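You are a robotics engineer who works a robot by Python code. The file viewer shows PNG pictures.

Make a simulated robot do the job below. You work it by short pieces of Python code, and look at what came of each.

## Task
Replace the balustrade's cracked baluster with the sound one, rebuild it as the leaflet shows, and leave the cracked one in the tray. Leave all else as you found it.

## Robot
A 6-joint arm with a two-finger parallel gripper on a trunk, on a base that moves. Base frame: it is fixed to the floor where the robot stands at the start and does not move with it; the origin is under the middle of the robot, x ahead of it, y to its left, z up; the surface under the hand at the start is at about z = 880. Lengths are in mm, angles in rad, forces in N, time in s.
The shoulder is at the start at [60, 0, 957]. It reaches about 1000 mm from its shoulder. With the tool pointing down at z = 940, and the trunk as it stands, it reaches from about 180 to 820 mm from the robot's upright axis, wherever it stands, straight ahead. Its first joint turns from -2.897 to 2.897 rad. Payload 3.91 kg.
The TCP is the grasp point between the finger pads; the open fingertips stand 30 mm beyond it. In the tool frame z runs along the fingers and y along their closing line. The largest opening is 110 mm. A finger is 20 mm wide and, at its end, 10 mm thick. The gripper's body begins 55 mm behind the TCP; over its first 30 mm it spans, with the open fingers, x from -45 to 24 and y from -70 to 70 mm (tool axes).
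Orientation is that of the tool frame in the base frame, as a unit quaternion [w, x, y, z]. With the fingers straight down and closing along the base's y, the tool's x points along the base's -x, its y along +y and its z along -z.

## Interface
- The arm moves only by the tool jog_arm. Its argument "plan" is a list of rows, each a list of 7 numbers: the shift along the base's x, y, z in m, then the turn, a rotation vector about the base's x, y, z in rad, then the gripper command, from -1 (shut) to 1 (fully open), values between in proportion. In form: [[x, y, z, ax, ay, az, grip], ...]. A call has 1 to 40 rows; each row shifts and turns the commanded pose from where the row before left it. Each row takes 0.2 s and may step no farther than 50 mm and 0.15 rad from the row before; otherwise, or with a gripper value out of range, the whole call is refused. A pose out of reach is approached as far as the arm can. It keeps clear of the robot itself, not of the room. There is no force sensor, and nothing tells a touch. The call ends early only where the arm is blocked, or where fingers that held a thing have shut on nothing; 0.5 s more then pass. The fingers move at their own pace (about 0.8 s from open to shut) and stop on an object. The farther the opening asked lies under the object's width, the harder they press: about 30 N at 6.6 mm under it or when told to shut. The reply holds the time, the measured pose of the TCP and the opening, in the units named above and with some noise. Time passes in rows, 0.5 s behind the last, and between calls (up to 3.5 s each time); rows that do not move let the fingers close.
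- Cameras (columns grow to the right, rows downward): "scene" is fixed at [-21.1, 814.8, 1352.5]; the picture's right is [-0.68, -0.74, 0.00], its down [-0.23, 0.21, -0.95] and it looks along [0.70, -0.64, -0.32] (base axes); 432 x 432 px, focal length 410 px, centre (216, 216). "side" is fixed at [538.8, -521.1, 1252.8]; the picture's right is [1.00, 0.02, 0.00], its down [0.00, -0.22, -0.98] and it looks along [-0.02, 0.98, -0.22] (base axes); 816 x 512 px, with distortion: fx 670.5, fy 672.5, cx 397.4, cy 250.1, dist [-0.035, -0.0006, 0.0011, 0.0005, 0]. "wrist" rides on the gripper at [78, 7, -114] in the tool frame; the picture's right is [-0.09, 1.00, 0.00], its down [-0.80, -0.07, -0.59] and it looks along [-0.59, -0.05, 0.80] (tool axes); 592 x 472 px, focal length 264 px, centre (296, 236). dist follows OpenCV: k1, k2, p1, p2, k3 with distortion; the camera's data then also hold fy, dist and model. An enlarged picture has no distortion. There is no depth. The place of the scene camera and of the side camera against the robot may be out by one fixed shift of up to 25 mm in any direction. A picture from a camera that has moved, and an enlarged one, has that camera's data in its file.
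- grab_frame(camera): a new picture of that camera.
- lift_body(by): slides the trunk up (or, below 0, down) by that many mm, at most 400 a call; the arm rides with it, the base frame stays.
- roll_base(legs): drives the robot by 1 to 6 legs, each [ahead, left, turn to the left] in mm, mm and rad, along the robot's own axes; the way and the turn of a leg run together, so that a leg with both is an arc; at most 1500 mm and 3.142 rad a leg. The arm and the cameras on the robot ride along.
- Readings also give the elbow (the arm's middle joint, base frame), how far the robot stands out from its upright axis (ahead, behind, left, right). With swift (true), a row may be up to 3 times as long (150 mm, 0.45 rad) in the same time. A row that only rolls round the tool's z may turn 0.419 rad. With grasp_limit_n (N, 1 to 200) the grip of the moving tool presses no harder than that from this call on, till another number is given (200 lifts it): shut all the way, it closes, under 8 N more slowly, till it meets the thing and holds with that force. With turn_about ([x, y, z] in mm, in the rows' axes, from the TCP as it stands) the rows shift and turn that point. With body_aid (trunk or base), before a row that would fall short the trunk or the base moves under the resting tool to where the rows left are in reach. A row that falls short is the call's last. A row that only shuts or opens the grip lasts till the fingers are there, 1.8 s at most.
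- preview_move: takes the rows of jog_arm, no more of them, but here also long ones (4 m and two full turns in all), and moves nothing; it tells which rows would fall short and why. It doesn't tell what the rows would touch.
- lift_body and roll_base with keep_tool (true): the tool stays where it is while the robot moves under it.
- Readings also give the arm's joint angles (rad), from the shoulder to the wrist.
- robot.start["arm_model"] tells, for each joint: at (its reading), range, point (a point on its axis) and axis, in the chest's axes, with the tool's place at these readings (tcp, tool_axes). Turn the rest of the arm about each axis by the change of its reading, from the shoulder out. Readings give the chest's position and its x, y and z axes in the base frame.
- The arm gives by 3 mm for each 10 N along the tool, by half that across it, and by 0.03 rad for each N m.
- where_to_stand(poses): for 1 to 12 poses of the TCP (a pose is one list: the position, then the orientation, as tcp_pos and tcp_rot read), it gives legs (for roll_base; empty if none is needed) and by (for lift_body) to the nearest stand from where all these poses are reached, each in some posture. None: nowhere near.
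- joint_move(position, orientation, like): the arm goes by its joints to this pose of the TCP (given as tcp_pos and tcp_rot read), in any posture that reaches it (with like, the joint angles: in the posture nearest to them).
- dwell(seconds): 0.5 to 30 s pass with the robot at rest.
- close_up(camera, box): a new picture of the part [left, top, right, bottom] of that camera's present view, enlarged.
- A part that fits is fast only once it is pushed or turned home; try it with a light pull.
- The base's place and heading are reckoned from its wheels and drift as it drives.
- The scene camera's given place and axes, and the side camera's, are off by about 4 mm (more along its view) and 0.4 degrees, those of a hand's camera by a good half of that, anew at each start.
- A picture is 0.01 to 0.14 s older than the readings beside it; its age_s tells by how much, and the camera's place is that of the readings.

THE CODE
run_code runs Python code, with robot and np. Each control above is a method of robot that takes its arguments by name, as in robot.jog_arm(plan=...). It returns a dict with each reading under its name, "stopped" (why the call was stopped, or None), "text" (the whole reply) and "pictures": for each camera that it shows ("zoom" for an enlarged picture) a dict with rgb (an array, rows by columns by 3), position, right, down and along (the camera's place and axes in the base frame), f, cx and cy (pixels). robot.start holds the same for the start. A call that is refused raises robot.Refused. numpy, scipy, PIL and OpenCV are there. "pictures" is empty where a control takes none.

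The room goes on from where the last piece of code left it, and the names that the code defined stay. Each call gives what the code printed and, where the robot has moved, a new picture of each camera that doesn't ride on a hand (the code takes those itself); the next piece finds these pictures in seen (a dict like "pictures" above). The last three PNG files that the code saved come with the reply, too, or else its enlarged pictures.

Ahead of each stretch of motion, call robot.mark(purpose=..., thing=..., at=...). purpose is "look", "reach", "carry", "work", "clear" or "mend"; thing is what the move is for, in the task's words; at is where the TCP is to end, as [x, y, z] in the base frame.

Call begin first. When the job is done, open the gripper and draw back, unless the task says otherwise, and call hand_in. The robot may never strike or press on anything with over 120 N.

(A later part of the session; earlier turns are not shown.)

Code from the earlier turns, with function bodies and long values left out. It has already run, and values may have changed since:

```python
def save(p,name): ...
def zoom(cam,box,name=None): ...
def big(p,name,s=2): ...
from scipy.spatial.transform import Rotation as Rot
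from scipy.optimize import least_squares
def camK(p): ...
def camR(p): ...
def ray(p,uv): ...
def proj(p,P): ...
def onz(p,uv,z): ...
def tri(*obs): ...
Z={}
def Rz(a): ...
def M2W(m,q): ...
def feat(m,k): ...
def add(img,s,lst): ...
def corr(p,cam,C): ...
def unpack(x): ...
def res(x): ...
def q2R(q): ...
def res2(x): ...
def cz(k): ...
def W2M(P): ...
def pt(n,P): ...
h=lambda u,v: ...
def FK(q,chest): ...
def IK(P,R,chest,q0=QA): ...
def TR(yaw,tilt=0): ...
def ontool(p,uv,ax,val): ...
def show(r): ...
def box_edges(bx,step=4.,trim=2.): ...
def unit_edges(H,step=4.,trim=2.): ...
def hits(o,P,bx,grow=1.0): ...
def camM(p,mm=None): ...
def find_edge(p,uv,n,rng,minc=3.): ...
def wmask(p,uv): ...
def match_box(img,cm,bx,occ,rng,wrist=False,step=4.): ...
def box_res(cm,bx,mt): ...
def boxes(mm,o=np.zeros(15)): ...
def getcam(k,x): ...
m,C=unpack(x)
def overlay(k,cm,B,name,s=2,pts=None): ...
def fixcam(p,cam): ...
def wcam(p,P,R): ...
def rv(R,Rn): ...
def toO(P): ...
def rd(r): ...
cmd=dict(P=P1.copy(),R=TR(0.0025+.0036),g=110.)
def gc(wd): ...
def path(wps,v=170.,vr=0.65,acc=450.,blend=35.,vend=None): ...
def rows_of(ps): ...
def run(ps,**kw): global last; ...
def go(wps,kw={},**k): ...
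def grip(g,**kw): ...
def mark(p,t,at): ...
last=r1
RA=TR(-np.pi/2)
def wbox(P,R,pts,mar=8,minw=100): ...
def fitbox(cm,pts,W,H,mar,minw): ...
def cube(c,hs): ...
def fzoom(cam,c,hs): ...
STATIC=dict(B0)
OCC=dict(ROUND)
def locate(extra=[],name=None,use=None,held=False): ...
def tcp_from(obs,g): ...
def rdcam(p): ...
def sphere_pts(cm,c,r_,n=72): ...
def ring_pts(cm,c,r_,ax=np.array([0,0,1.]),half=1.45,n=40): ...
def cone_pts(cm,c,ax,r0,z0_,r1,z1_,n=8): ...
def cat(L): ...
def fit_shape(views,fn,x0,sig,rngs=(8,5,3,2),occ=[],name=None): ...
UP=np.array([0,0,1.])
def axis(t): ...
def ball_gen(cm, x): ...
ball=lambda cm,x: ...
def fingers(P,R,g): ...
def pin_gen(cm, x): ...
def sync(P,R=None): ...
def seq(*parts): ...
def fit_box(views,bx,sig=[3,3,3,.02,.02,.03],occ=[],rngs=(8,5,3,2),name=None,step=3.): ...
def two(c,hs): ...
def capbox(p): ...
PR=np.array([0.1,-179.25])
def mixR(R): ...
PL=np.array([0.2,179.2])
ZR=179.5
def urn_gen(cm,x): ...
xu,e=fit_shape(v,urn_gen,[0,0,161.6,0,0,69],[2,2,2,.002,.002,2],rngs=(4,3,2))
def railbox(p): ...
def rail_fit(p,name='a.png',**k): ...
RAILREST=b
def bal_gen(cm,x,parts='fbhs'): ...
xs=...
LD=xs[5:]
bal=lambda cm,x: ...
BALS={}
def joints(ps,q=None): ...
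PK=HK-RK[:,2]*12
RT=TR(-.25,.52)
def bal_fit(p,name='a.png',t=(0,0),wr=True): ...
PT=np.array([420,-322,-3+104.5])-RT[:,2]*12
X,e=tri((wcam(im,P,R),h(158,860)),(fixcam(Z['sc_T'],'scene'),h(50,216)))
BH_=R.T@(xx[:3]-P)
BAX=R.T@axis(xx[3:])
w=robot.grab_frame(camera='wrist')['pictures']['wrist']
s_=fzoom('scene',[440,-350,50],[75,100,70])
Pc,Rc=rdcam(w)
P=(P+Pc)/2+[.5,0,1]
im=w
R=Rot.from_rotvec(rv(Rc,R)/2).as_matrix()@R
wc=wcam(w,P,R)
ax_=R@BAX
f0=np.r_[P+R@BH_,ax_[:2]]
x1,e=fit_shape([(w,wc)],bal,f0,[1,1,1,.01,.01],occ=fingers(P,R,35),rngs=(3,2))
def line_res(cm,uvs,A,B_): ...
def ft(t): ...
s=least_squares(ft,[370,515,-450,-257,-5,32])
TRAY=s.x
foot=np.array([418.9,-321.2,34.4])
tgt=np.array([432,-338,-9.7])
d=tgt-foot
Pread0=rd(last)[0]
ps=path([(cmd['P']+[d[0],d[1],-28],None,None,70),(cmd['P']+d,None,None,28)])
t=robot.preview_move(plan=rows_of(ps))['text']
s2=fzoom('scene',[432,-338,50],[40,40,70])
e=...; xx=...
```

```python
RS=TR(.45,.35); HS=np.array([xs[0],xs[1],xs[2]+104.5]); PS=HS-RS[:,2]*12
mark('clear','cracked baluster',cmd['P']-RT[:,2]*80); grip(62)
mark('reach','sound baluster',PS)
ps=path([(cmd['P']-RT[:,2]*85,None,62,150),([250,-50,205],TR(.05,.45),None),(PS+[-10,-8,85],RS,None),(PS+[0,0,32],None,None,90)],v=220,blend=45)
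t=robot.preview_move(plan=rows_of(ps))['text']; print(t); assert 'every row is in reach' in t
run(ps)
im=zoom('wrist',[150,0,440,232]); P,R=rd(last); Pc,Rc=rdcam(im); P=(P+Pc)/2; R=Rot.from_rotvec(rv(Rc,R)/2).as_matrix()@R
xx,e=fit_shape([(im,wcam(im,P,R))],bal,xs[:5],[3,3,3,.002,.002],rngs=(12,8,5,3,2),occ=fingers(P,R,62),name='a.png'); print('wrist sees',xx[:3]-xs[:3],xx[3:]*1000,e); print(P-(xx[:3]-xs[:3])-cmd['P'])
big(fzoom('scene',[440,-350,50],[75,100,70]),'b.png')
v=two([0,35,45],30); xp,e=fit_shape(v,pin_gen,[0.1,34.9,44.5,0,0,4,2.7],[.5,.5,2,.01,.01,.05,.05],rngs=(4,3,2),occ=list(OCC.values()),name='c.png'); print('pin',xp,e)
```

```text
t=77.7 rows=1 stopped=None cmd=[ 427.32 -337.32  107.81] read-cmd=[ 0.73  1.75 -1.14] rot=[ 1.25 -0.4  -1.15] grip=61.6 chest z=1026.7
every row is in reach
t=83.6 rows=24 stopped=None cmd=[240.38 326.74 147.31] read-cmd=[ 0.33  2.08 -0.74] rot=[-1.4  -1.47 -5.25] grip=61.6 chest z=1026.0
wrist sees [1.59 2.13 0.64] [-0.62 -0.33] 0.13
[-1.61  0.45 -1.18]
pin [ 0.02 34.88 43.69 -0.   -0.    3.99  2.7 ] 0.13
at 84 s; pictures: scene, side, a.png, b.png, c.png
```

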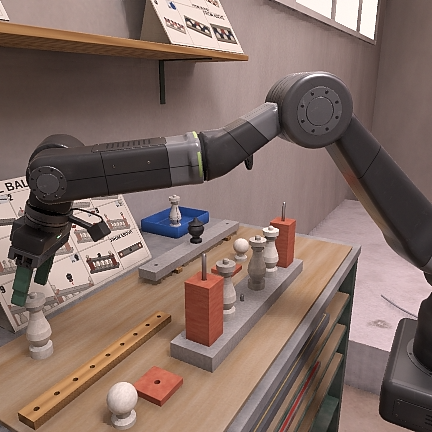

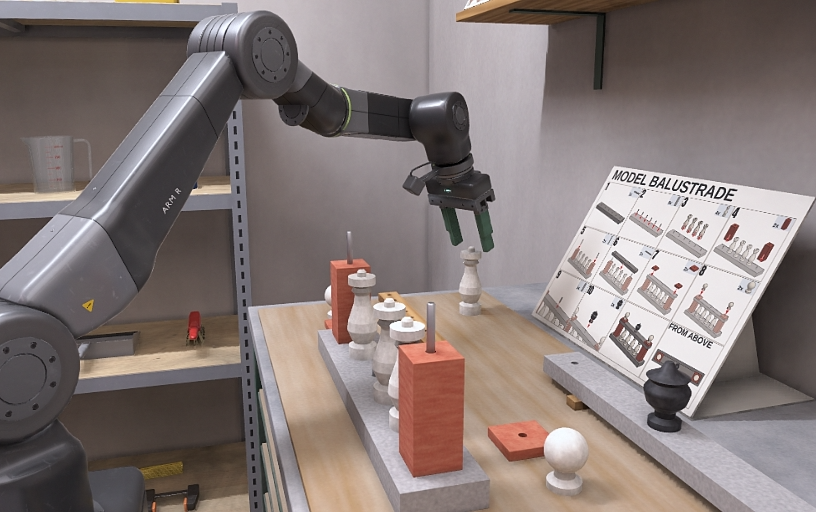

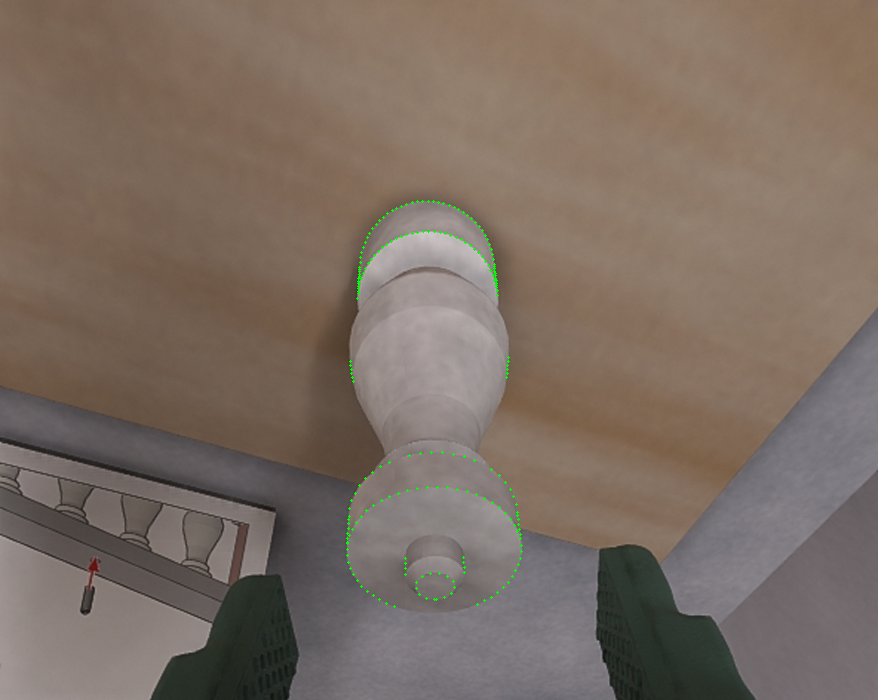

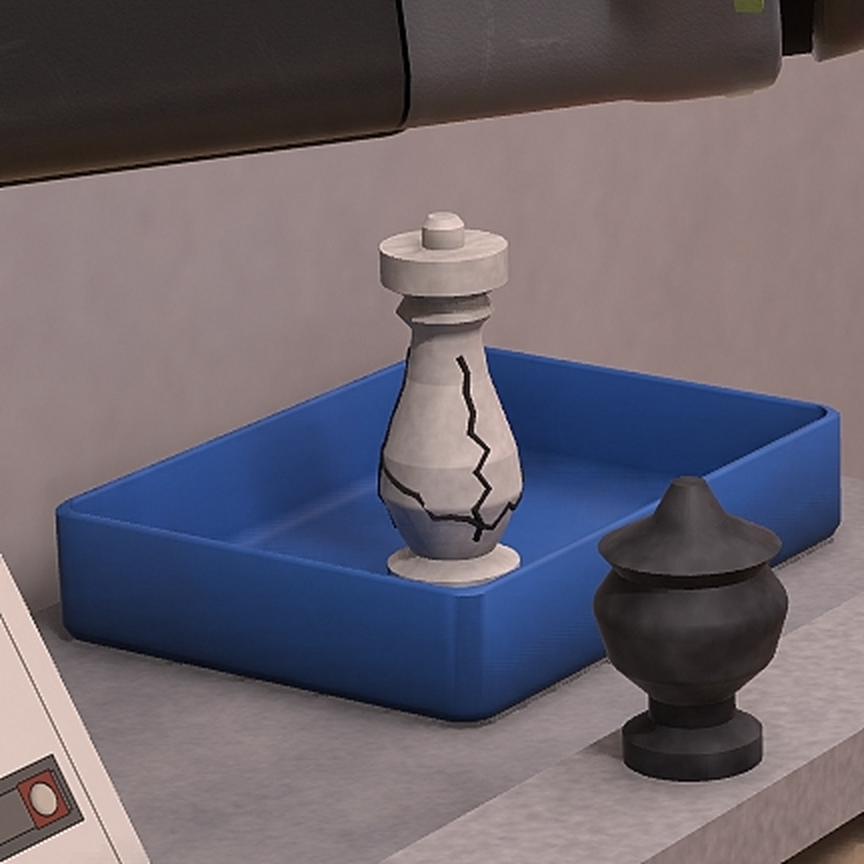

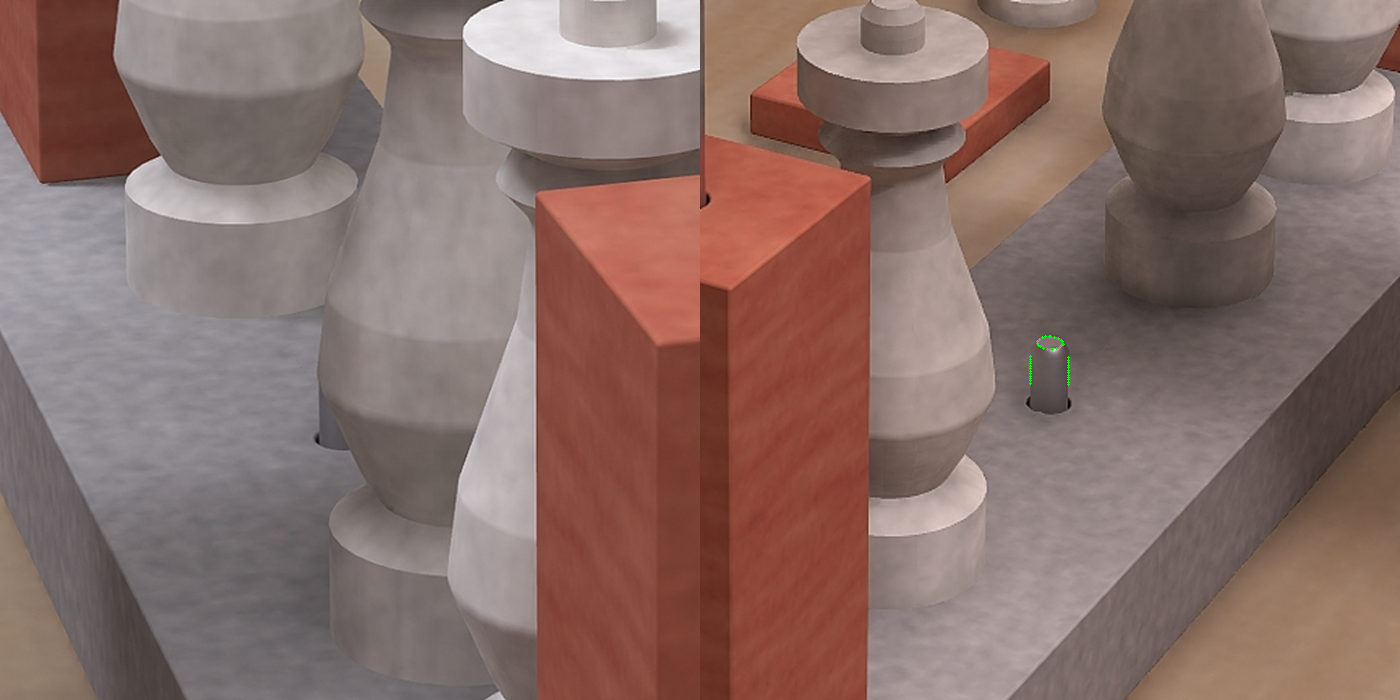

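```python
sync(P-(xx[:3]-xs[:3]),R)
run(seq(('p',[(PS+[0,0,14],RS,None,55),(PS,None,None,55)]),('g',0)))
assert 33<last['grip_width']<38
v=two([244,329,55],[30,30,65]); xx,e=fit_shape(v,bal,xs[:5],[2,2,2,.02,.02],occ=fingers(cmd['P'],RS,35)); print(xx[:3],xx[3:]*1000,e)
BH_=RS.T@(xx[:3]-cmd['P']); BAX=RS.T@axis(xx[3:]); PIN=np.array([0.08,34.86])
RI=TR(.12,.35); RI=Rot.from_rotvec(np.cross(RI@BAX,UP)).as_matrix()@RI
tc=lambda a,b,z: np.array([a,b,z])-RI@BH_
mark('carry','sound baluster',tc(*PIN,29.7))
go([(PS+[0,0,65],None,None,120),(tc(95,40,68),RI,None),(tc(*PIN,68),None,None,120),(tc(*PIN,51),None,None,50)],v=180,acc=350)
xx,P,R,im=bal_fit(np.array([*PIN,51.]),name=None); big(im,'a.png'); big(fzoom('scene',[0,35,55],35),'b.png')
```

```text
t=86.0 rows=5 stopped=None cmd=[240.38 326.74 115.31] read-cmd=[ 3.63  3.69 -1.24] rot=[-3.06  6.3   0.77] grip=35.2 chest z=1026.0
[243.61 328.55  -0.22] [ 8.44 -9.22] 0.11
t=91.0 rows=20 stopped=None cmd=[ -4.14  35.52 166.52] read-cmd=[ 1.09  1.77 -1.15] rot=[2.47 2.39 6.93] grip=35.2 chest z=1026.9
seen TCP [ -2.15  36.32 167.63] seen-cmd [1.99 0.8  1.11] rot [3.7  1.64 5.77] n 644 med 0.19
fixed [ 0.76 36.5  51.43] [-4.19 -2.59] 0.13
wrist [ 0.59 36.6  52.08] [-3.34 -1.25] 0.1
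all [ 0.79 36.61 51.48] [-3.44 -1.88] 0.22
at 91 s; pictures: scene, side, a.png, b.png
```

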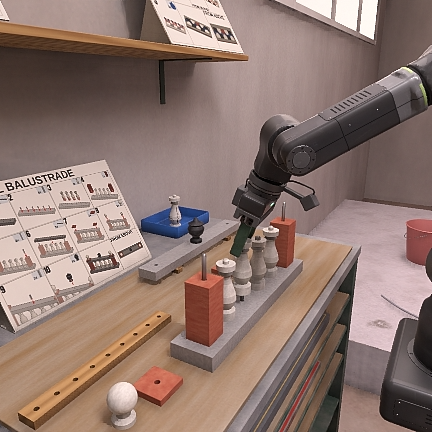

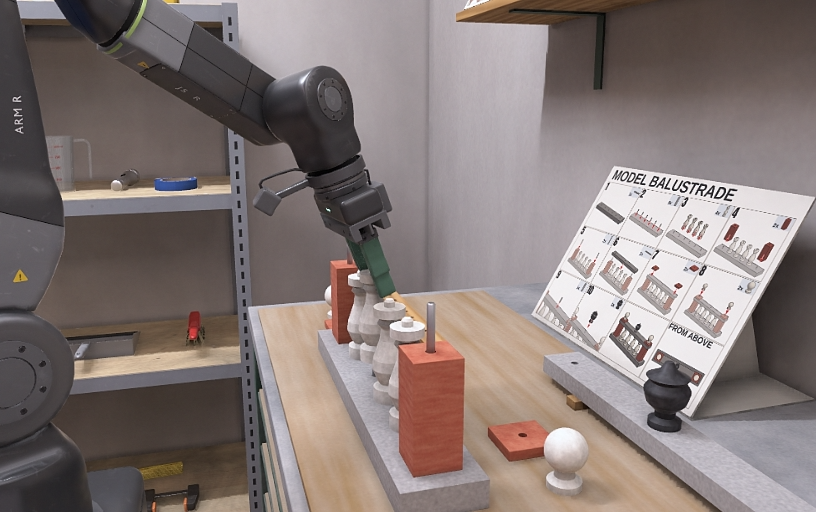

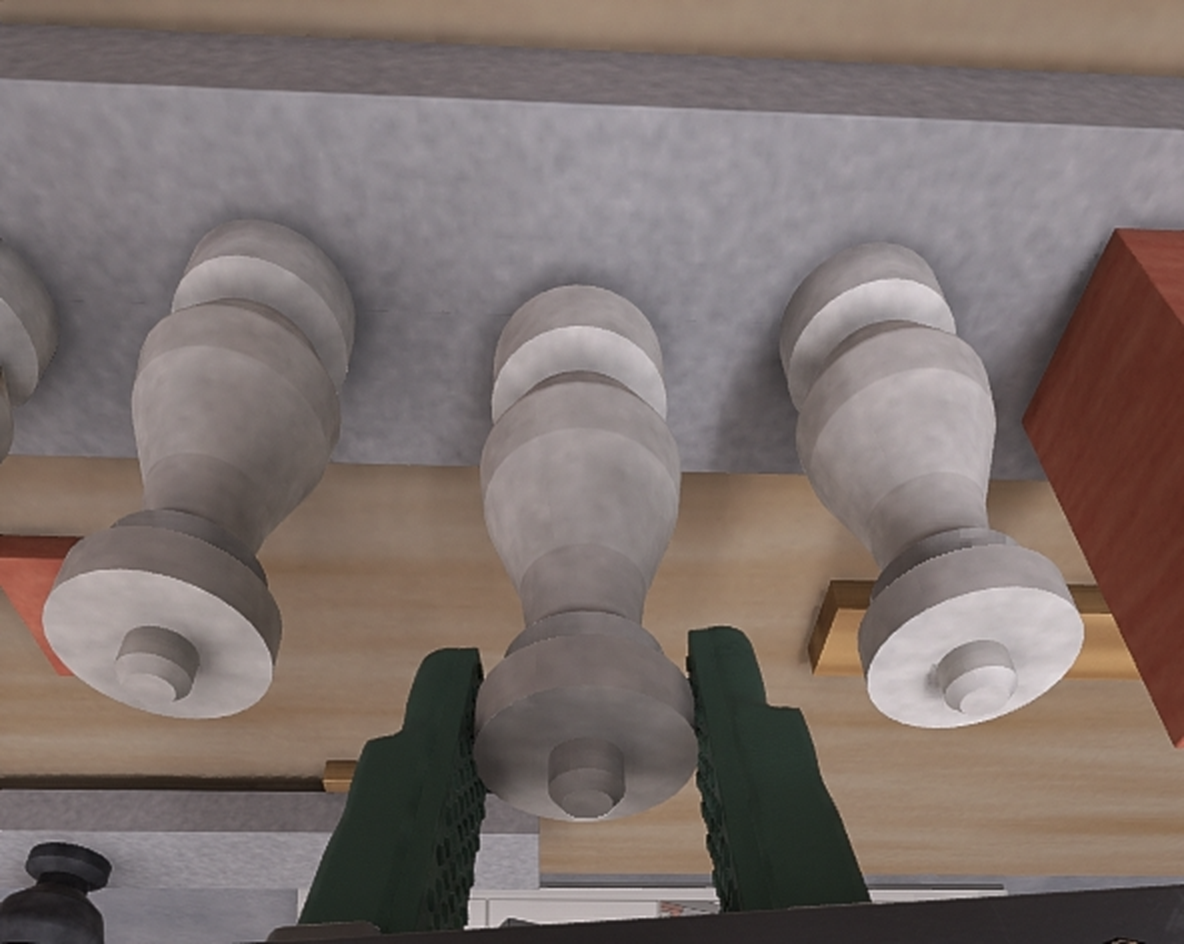

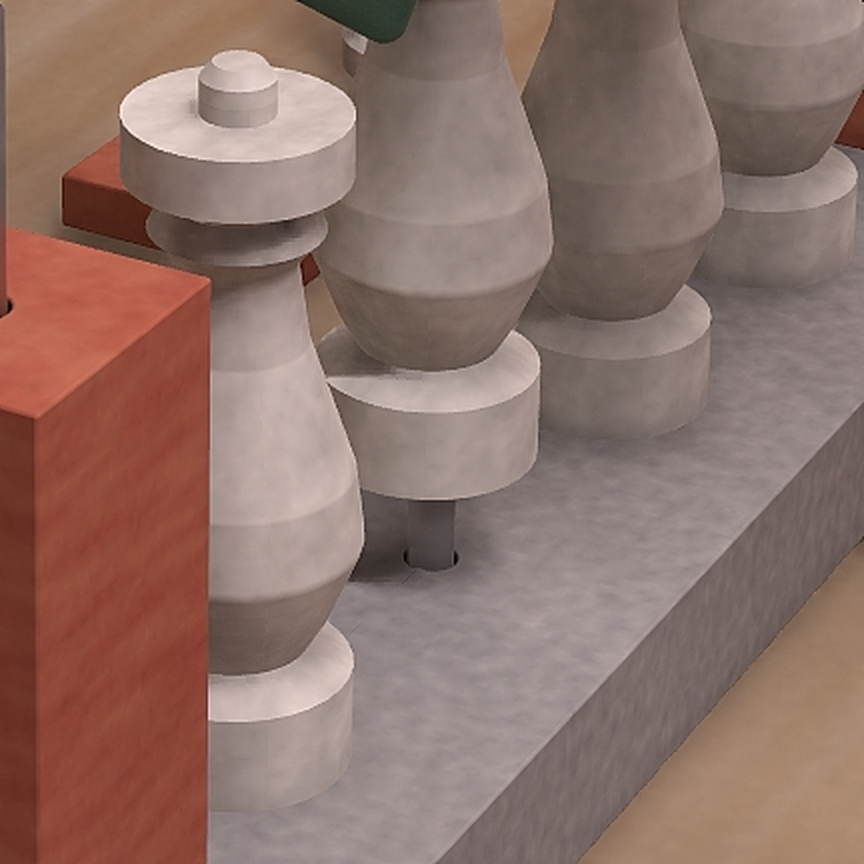

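```python
d=np.array([*PIN,39.5])-xx[:3]; p0=cmd['P'].copy()
go([(p0+[d[0],d[1],-4],None,None,20),(p0+d,None,None,20)],blend=2)
xx,P,R,im=bal_fit(np.array([*PIN,39.5]),name=None); big(fzoom('scene',[0,35,55],35),'b.png')
```

```text
t=92.3 rows=4 stopped=None cmd=[ -4.85  33.77 154.54] read-cmd=[ 3.74  2.31 -0.06] rot=[2.47 2.39 6.93] grip=35.2 chest z=1026.9
seen TCP [ -1.88  34.28 155.8 ] seen-cmd [2.97 0.52 1.26] rot [3.55 1.62 6.  ] n 626 med 0.21
fixed [ 1.01 34.44 39.66] [-3.49 -2.59] 0.13
wrist [ 0.85 34.54 40.27] [-3.44 -1.04] 0.1
all [ 1.03 34.54 39.71] [-2.76 -1.69] 0.22
at 92 s; pictures: scene, side, b.png
```

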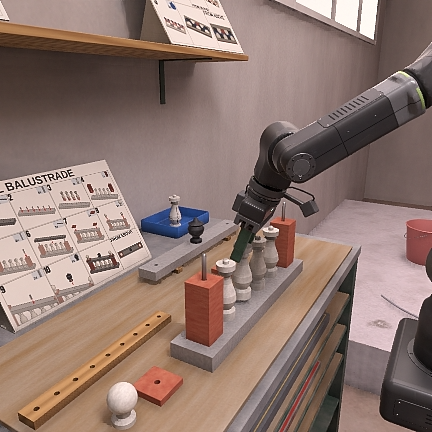

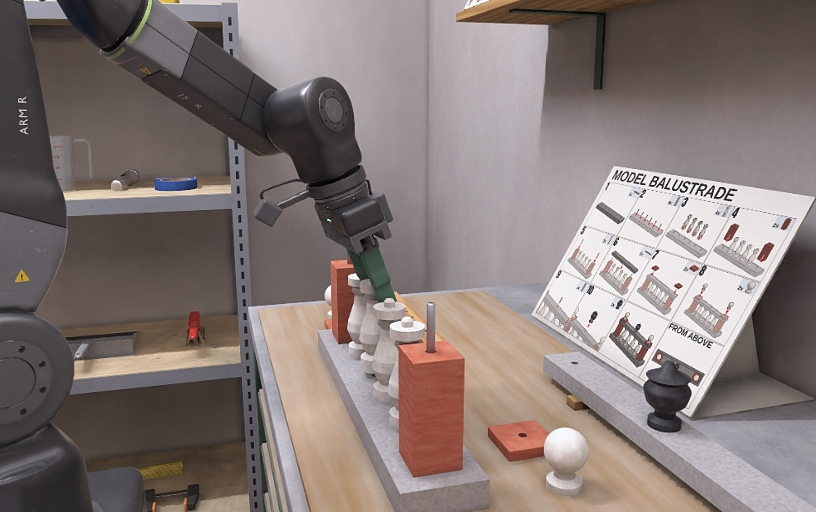

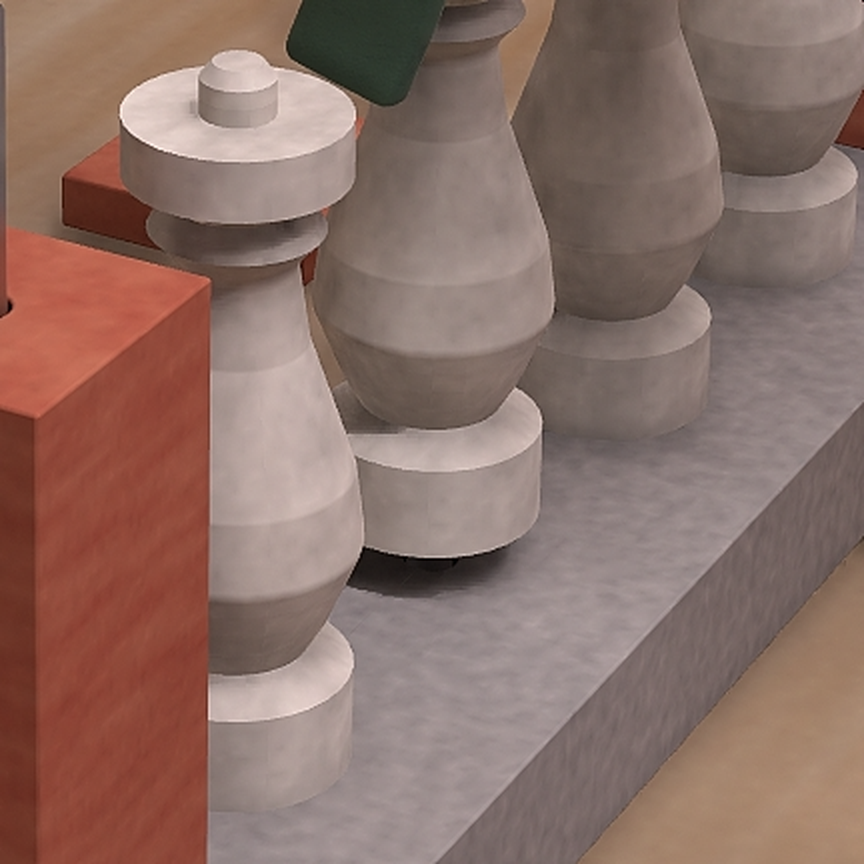

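```python
d=np.array([*PIN,28.9])-xx[:3]; p0=cmd['P'].copy()
go([(p0+[d[0],d[1],-5],None,None,20),(p0+d,None,None,20)],blend=2)
xx,P,R,im=bal_fit(np.array([*PIN,29.7]),name=None); big(fzoom('scene',[0,35,75],65),'b.png')
```

```text
t=93.5 rows=4 stopped=None cmd=[ -5.8   34.08 143.73] read-cmd=[ 2.26  1.57 -0.26] rot=[2.82 2.34 5.01] grip=35.2 chest z=1027.0
seen TCP [ -3.44  35.03 145.35] seen-cmd [2.37 0.95 1.62] rot [3.91 0.78 5.43] n 606 med 0.21
fixed [-0.69 34.92 29.79] [-4.39 -3.22] 0.15
wrist [-0.64 35.28 29.81] [-3.97 -0.97] 0.14
all [-0.67 35.22 29.78] [-3.98 -1.18] 0.26
at 93 s; pictures: scene, side, b.png
```

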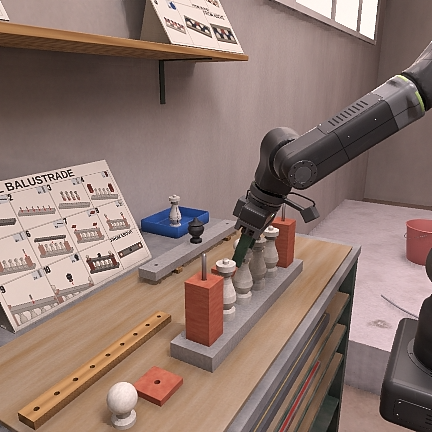

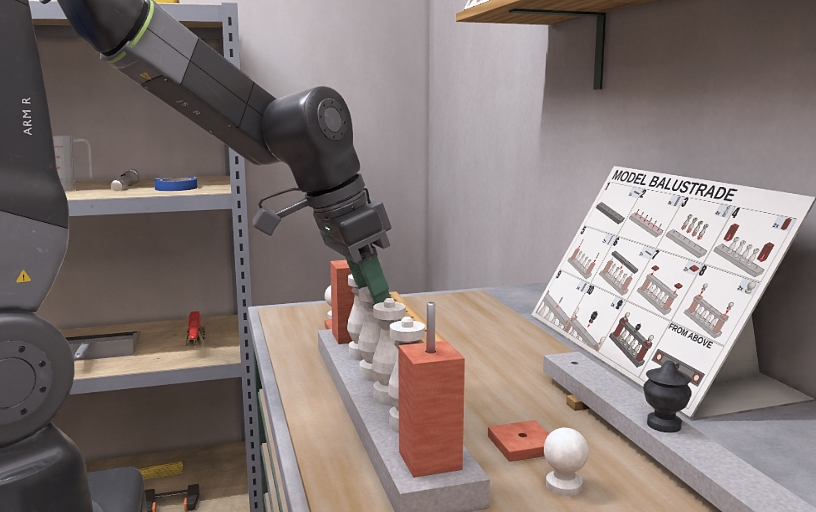

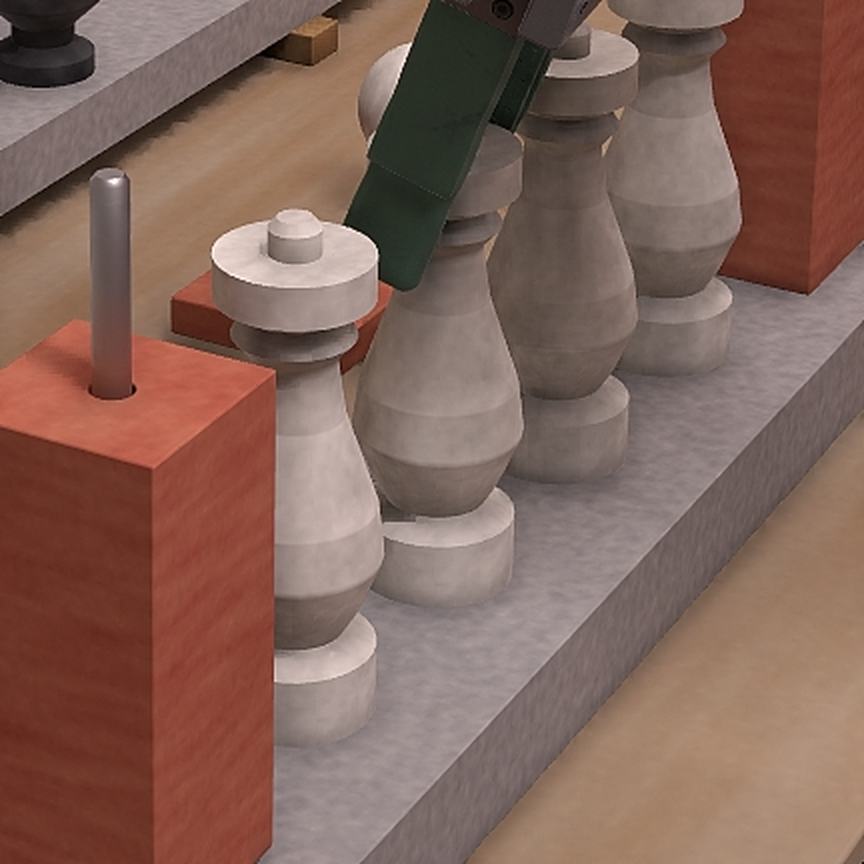

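```python
sync(P,mixR(R))
mark('clear','sound baluster',cmd['P']+[0,0,70]); grip(53)
RC=box_edges(RAILREST)[0]; GR=np.array([RC[0],RC[1],12.1+ZR-m['zr0']])
mark('reach','top rail',GR)
go([(cmd['P']+[0,0,72],None,53,130),([225,-165,195],RA,80),([*GR[:2],165],None,None),(GR+[0,0,13],None,None,100)],blend=35,v=200,vr=.7)
OCC['bal2']=(0,35,29,146,19,19,0.); OCC['urn']=(RC[0],RC[1],34,103,23,23,0.)
P,R,im=locate(name='a.png',use=['railrest'])
v=two([RC[0],RC[1],65],50); UD=xu[5]
urn=lambda cm,x: urn_gen(cm,np.r_[x,UD])
x2,e=fit_shape(v,urn,[RC[0],RC[1],33.7,0,0],[2,2,2,.002,.002],occ=fingers(P,R,80),rngs=(5,3,2)); print('urn fixed',x2,e)
x1,e=fit_shape([(im,wcam(im,P,R))],lambda cm,x:ring_pts(cm,x[:3],16.9,half=1.2),x2[:3],[2,2,.3],rngs=(6,4,2)); print('urn wrist',x1,e)
save(v[0][0],'b.png'); big(v[1][0],'c.png')
for i in range(4):
    vb=two([0,BALS[i][1],88],[25,25,65]); oc=[OCC[f'bal{j}'] for j in range(4) if j!=i]+[STATIC['postL'],STATIC['postR']]
    xx,e=fit_shape(vb,bal,BALS[i],[2,2,1,.005,.005],occ=oc,rngs=(6,4,3,2)); print(i,xx[:3],xx[3:]*1000,e)
def longpin(cm,x): c=x[:3];ax=axis(x[3:5]);return cat([ring_pts(cm,c,2.73,ax,3.1,20),cone_pts(cm,c,ax,3.98,-x[5],3.98,-1,24)])
def pins(L=44,occ=[]):
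    out=[]
    for q in (PL,PR):
        xp,e=fit_shape(two([*q,170],35),longpin,[*q,185,0,0,L],[2,2,1,.02,.02,.001],rngs=(6,4,3,2),occ=occ); print('pin',xp[:3],xp[3:5]*1000,e); out.append(xp)
    return out
pp=pins()
```

```text
t=94.2 rows=1 stopped=None cmd=[ -3.44  35.03 145.35] read-cmd=[-0.05  1.14 -1.08] rot=[-1.84  0.   -9.11] grip=53.0 chest z=1026.9
t=100.0 rows=24 stopped=None cmd=[ 253.38 -187.49   65.  ] read-cmd=[-2.25  0.53 -1.73] rot=[ 2.02  3.99 -4.71] grip=79.8 chest z=1027.2
seen TCP [ 251.27 -186.96   65.07] seen-cmd [-2.11  0.53  0.07] rot [ 2.12  4.   -5.01] n 102 med 0.11
urn fixed [ 253.58 -187.04   33.52    0.      0.  ] 0.15
urn wrist [ 253.39 -187.82   33.51] 0.05
0 [   0.07 -104.67   29.72] [ 0.37 -0.06] 0.12
1 [  0.07 -34.96  29.71] [ 0.5  -0.13] 0.11
2 [-0.78 34.66 29.67] [ 0.65 -0.53] 0.11
3 [  0.08 104.52  29.65] [ 0.83 -0.61] 0.11
pin [  0.24 179.14 184.96] [-0.69 -3.65] 0.14
pin [   0.14 -179.18  185.06] [0.47 0.74] 0.13
at 100 s; pictures: scene, side, a.png, b.png, c.png
```

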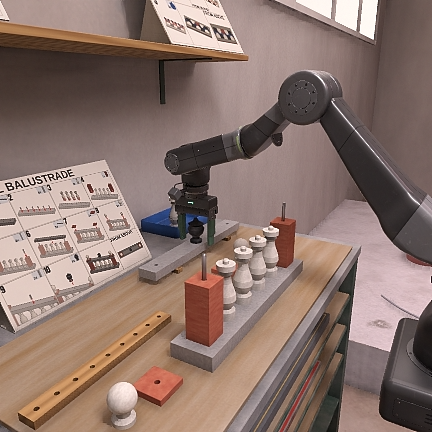

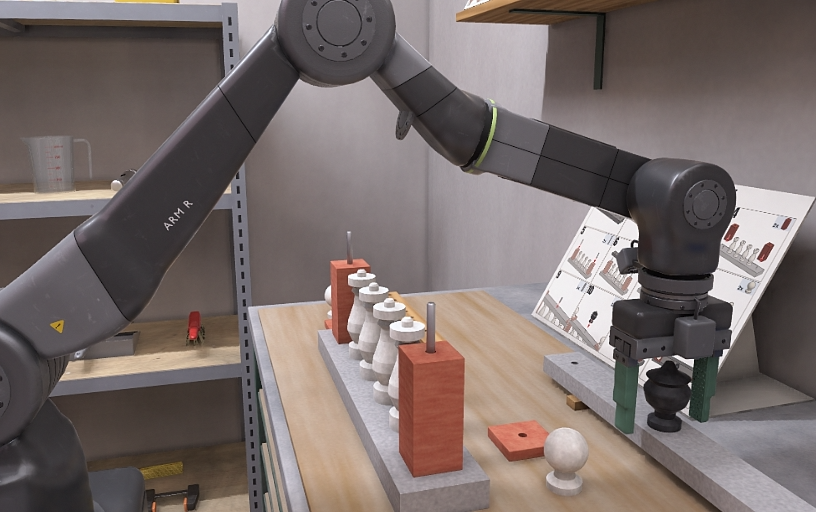

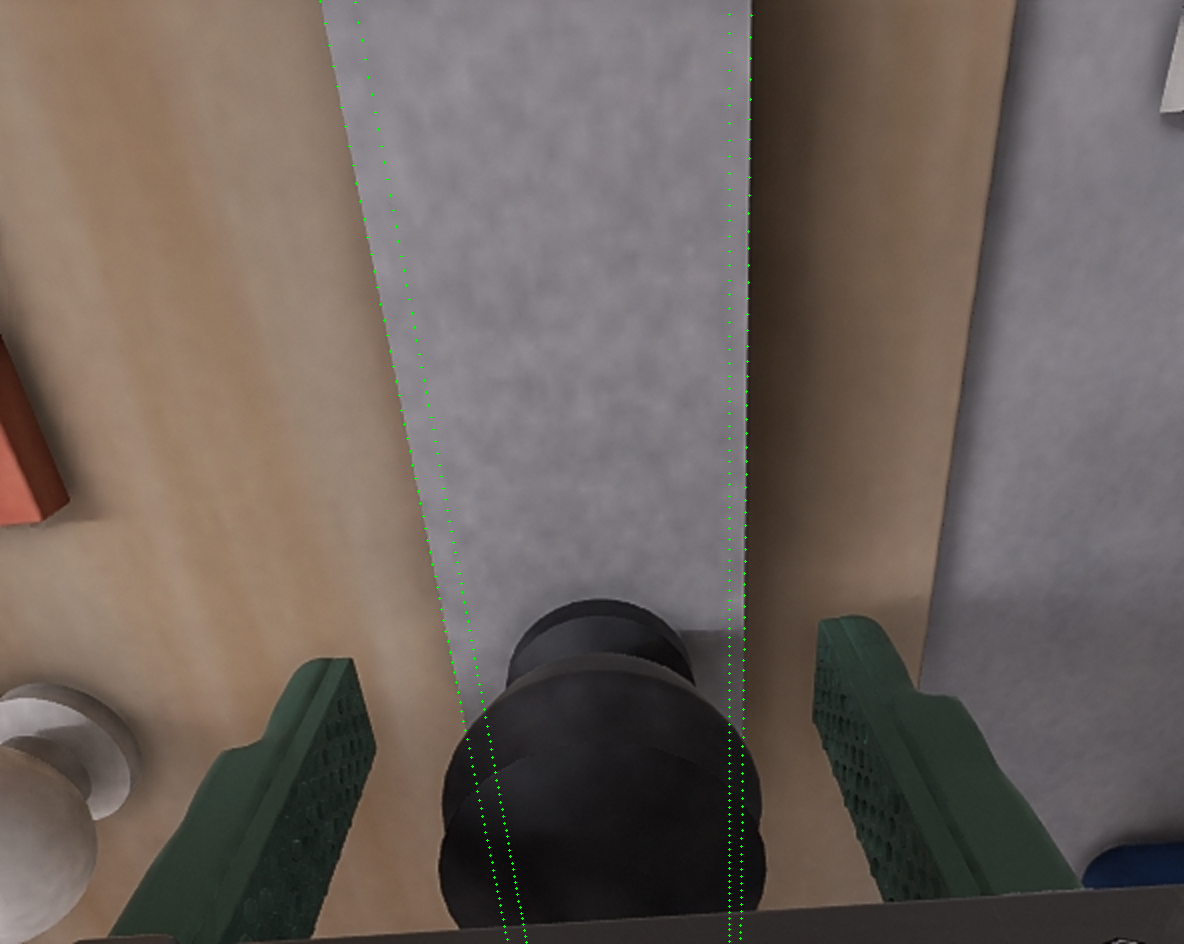

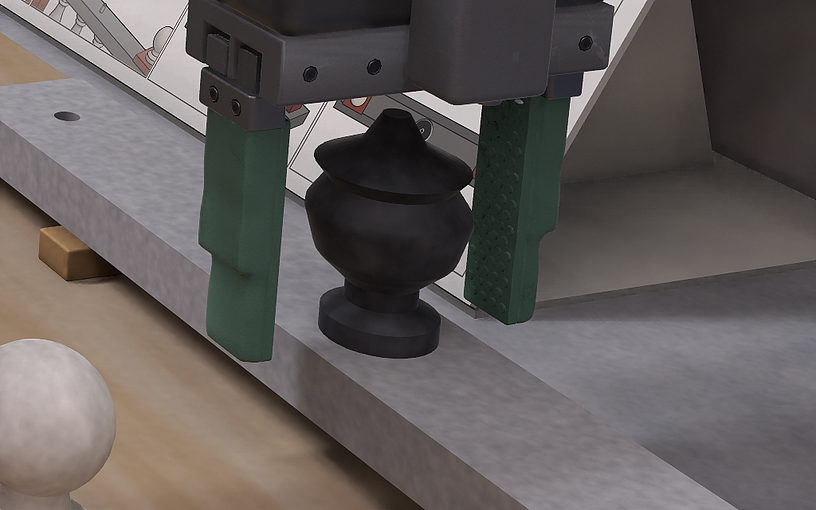

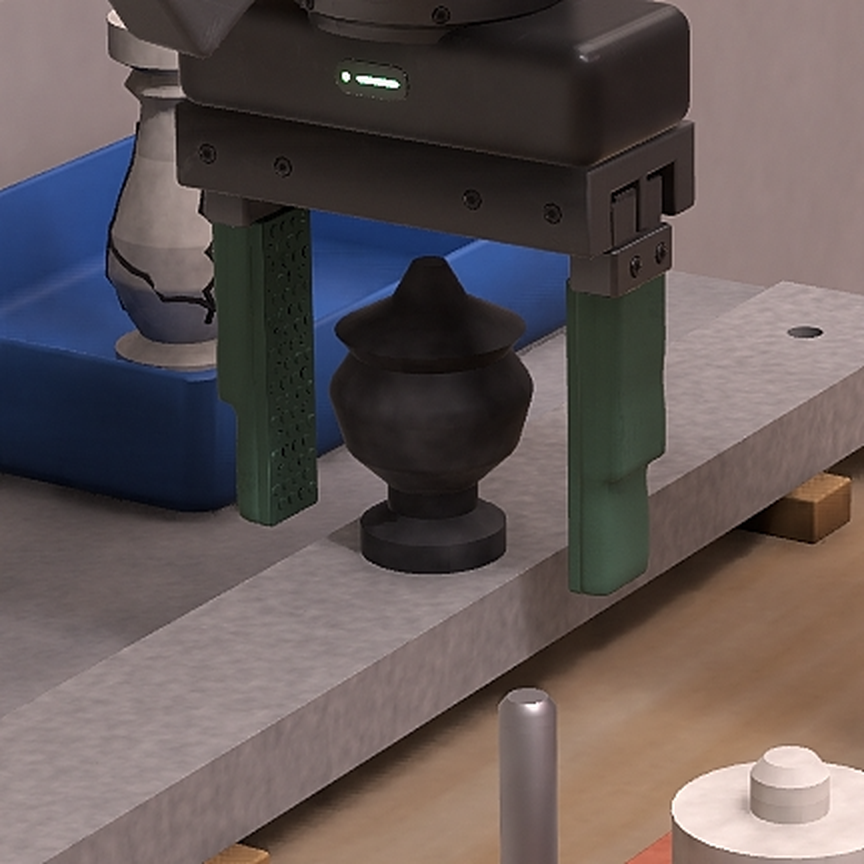

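```python
sync(P+[.2,.5,-.4],Rot.from_rotvec([.0015,.003,-.0015]).as_matrix()@RA)
run(seq(('p',[(GR,RA,None,35)]),('g',0)))
assert 50<last['grip_width']<53
STATIC.pop('railrest'); OCC.pop('urn')
mark('carry','top rail',[0,0,ZR])
go([([*GR[:2],175],None,None,120),([90,-55,256],None,None),([0,0,256],None,None),([0,0,196+40.5],None,None,45)],blend=50,v=150,acc=300)
b,vv=rail_fit([0,0,196],rngs=(14,8,5,3,2))
```

```text
t=102.2 rows=4 stopped=None cmd=[ 253.38 -187.49   52.  ] read-cmd=[ 0.5  -0.4  -1.23] rot=[ 0.83  5.6  -4.71] grip=51.6 chest z=1027.2
t=107.8 rows=22 stopped=None cmd=[  0.    0.  236.5] read-cmd=[ 0.5  -0.13 -2.53] rot=[-0.37  7.2  -4.71] grip=51.6 chest z=1026.3
box centre [  1.41  -0.75 205.59] bottom 194.74 rot [-1.51  1.51  0.01] n 899 med 0.1
 hole L [  1.59 178.53 194.47]  hole R [   1.59 -179.97  195.01]
at 108 s; pictures: scene, side, a.png
```

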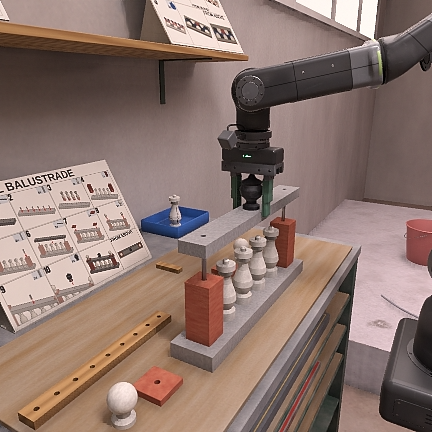

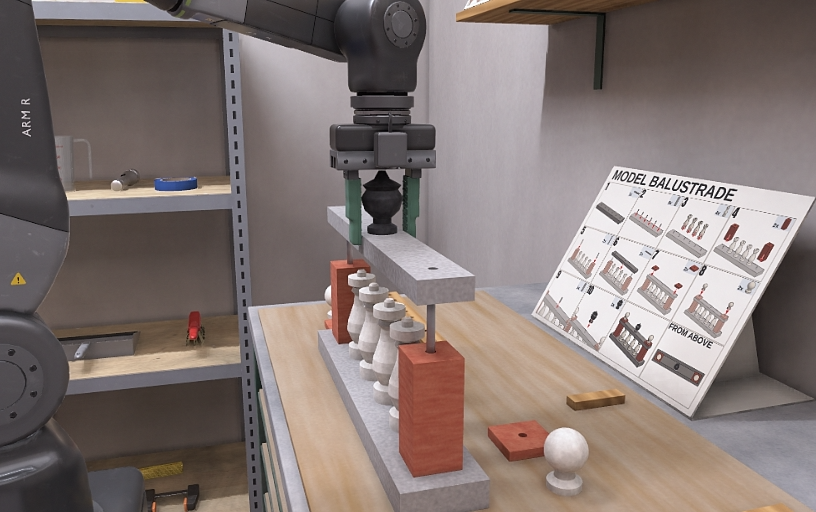

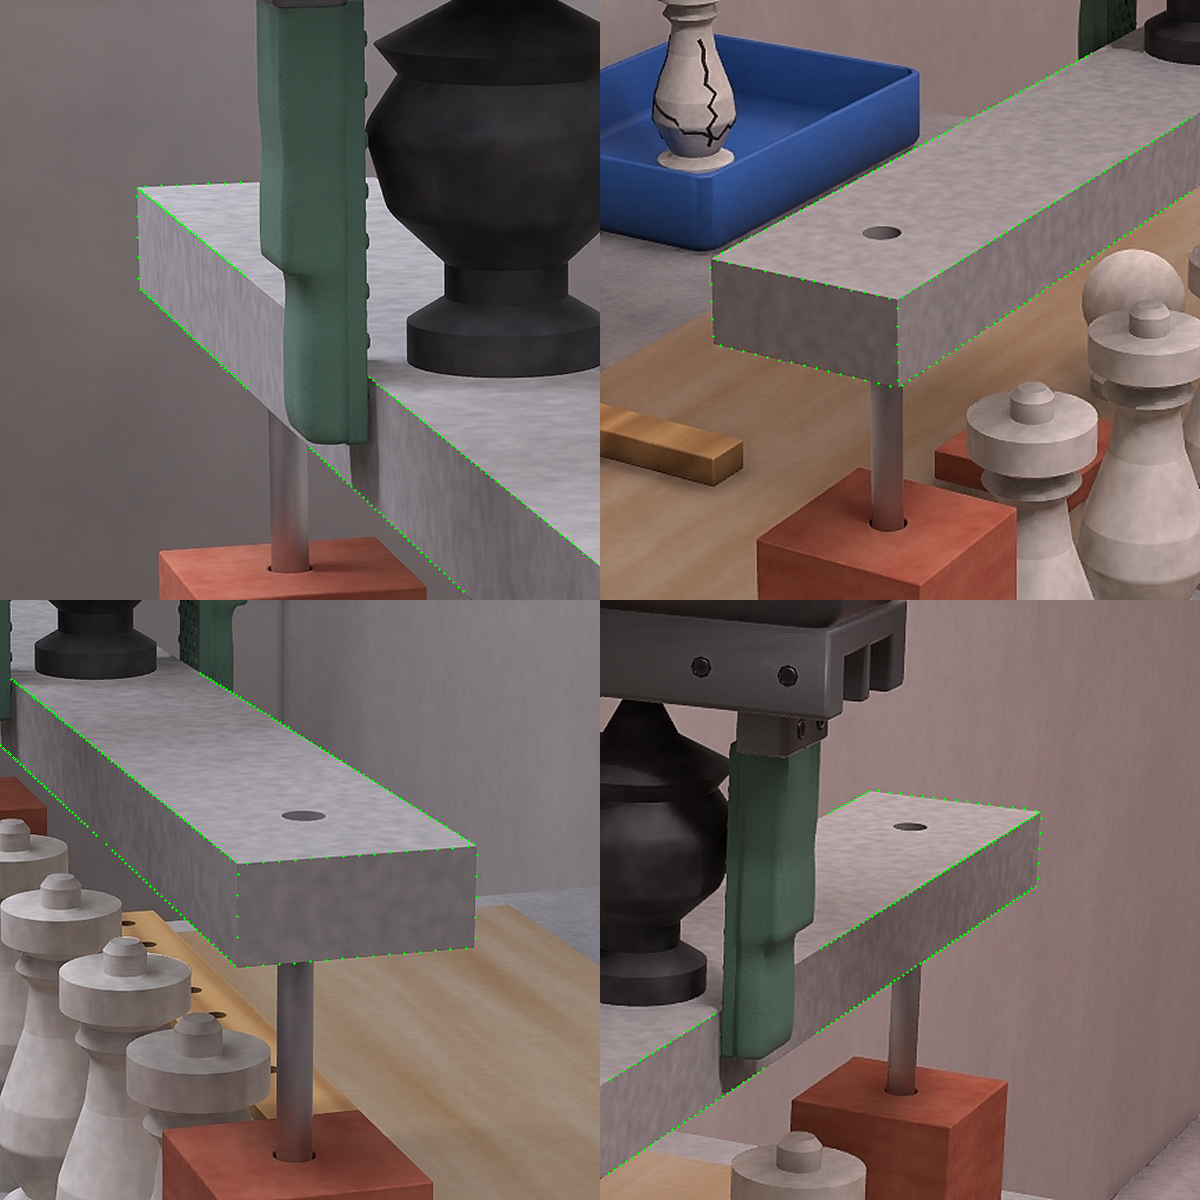

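```python
def lower(cur,tgt,v=20):
    d=np.array(tgt,float)-np.array(cur,float); p0=cmd['P'].copy()
    go([(p0+[d[0],d[1],max(-4,d[2]/2)],None,None,20),(p0+d,None,None,v)],blend=2)
lower(b[:3],[-0.1,0.05,180.5])
b,vv=rail_fit([0,0,180.5],rngs=(10,8,5,3,2))
```

```text
t=108.9 rows=4 stopped=None cmd=[ -1.51   0.8  222.26] read-cmd=[ 0.69 -2.52 -2.19] rot=[-3.16  7.61 -6.31] grip=51.6 chest z=1026.3
box centre [ -0.37  -0.84 191.42] bottom 180.57 rot [-0.83  2.7   0.73] n 874 med 0.09
 hole L [ -0.33 178.45 180.42]  hole R [  -0.07 -180.05  180.71]
at 109 s; pictures: scene, side, a.png
```

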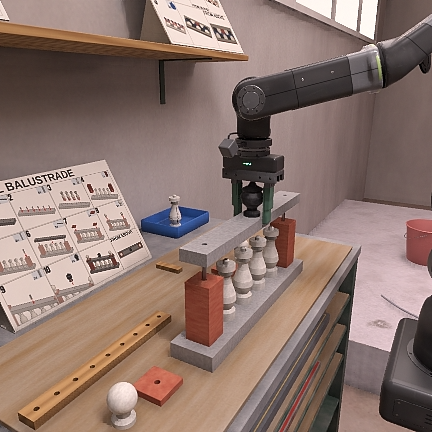

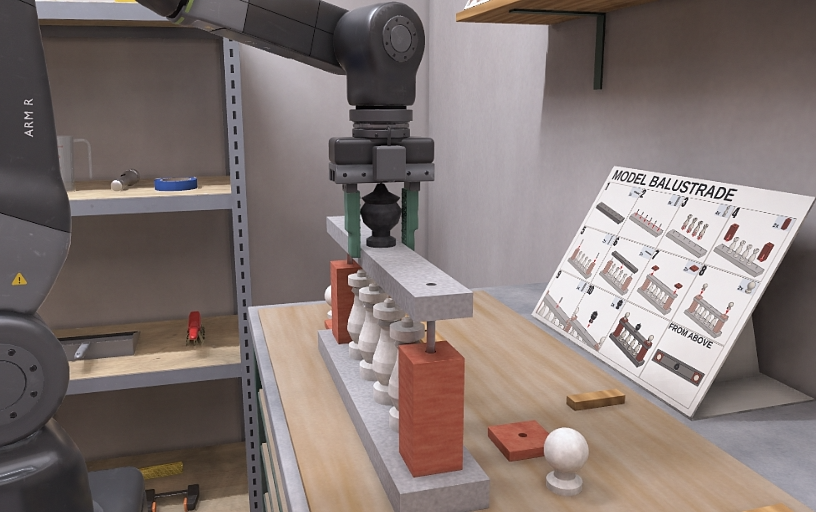

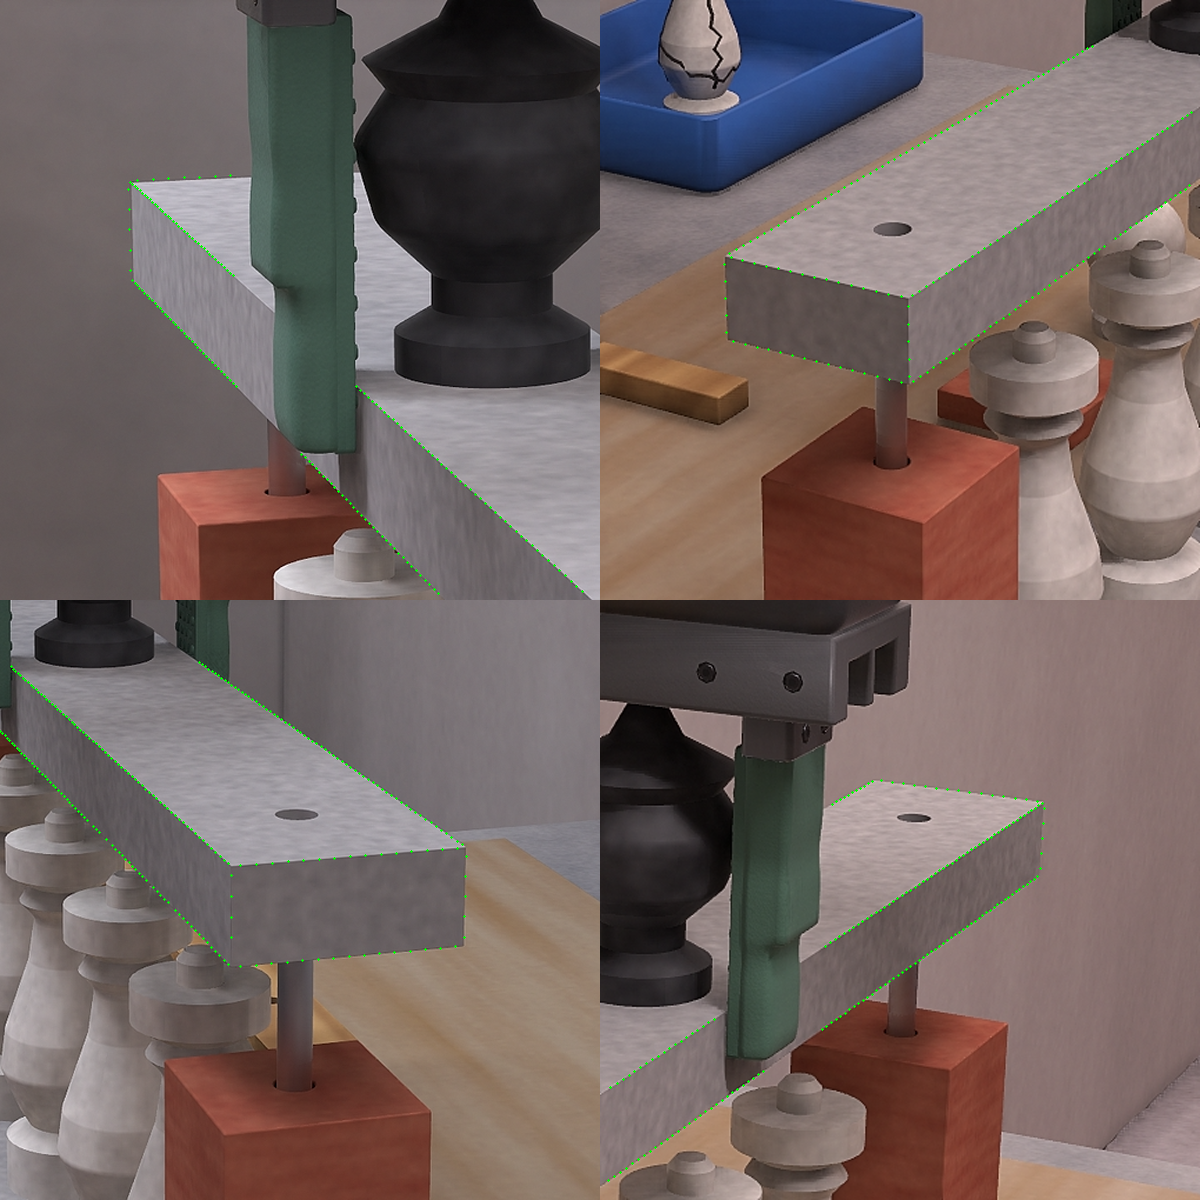

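```python
lower(b[:3],[-0.25,0.0,150.5],v=35)
b,vv=rail_fit([0,0,150.5],rngs=(10,8,5,3,2))
if abs(b[2]-150.5)<1.6 and np.abs(b[6]).max()<.008:
    lower(b[:3],[-0.25,0.0,138.6])
    b,vv=rail_fit([0,0,139.8],rngs=(10,8,5,3,2))
```

```text
t=110.5 rows=6 stopped=None cmd=[ -1.39   1.64 192.19] read-cmd=[ 2.26 -1.57 -2.22] rot=[-3.16  7.61 -6.31] grip=51.6 chest z=1026.3
box centre [  0.9    0.2  161.27] bottom 150.42 rot [-0.69  2.22  0.56] n 832 med 0.07
 hole L [  0.97 179.5  150.29]  hole R [   1.17 -179.    150.54]
t=111.4 rows=4 stopped=None cmd=[ -2.54   1.44 180.37] read-cmd=[ 1.19 -2.16 -1.5 ] rot=[-0.78  4.41 -4.71] grip=51.6 chest z=1026.4
box centre [ -0.82   0.66 150.46] bottom 139.6 rot [0.86 0.34 0.71] n 806 med 0.08
 hole L [ -0.75 179.97 139.76]  hole R [  -0.5  -178.53  139.45]
at 111 s; pictures: scene, side, a.png
```

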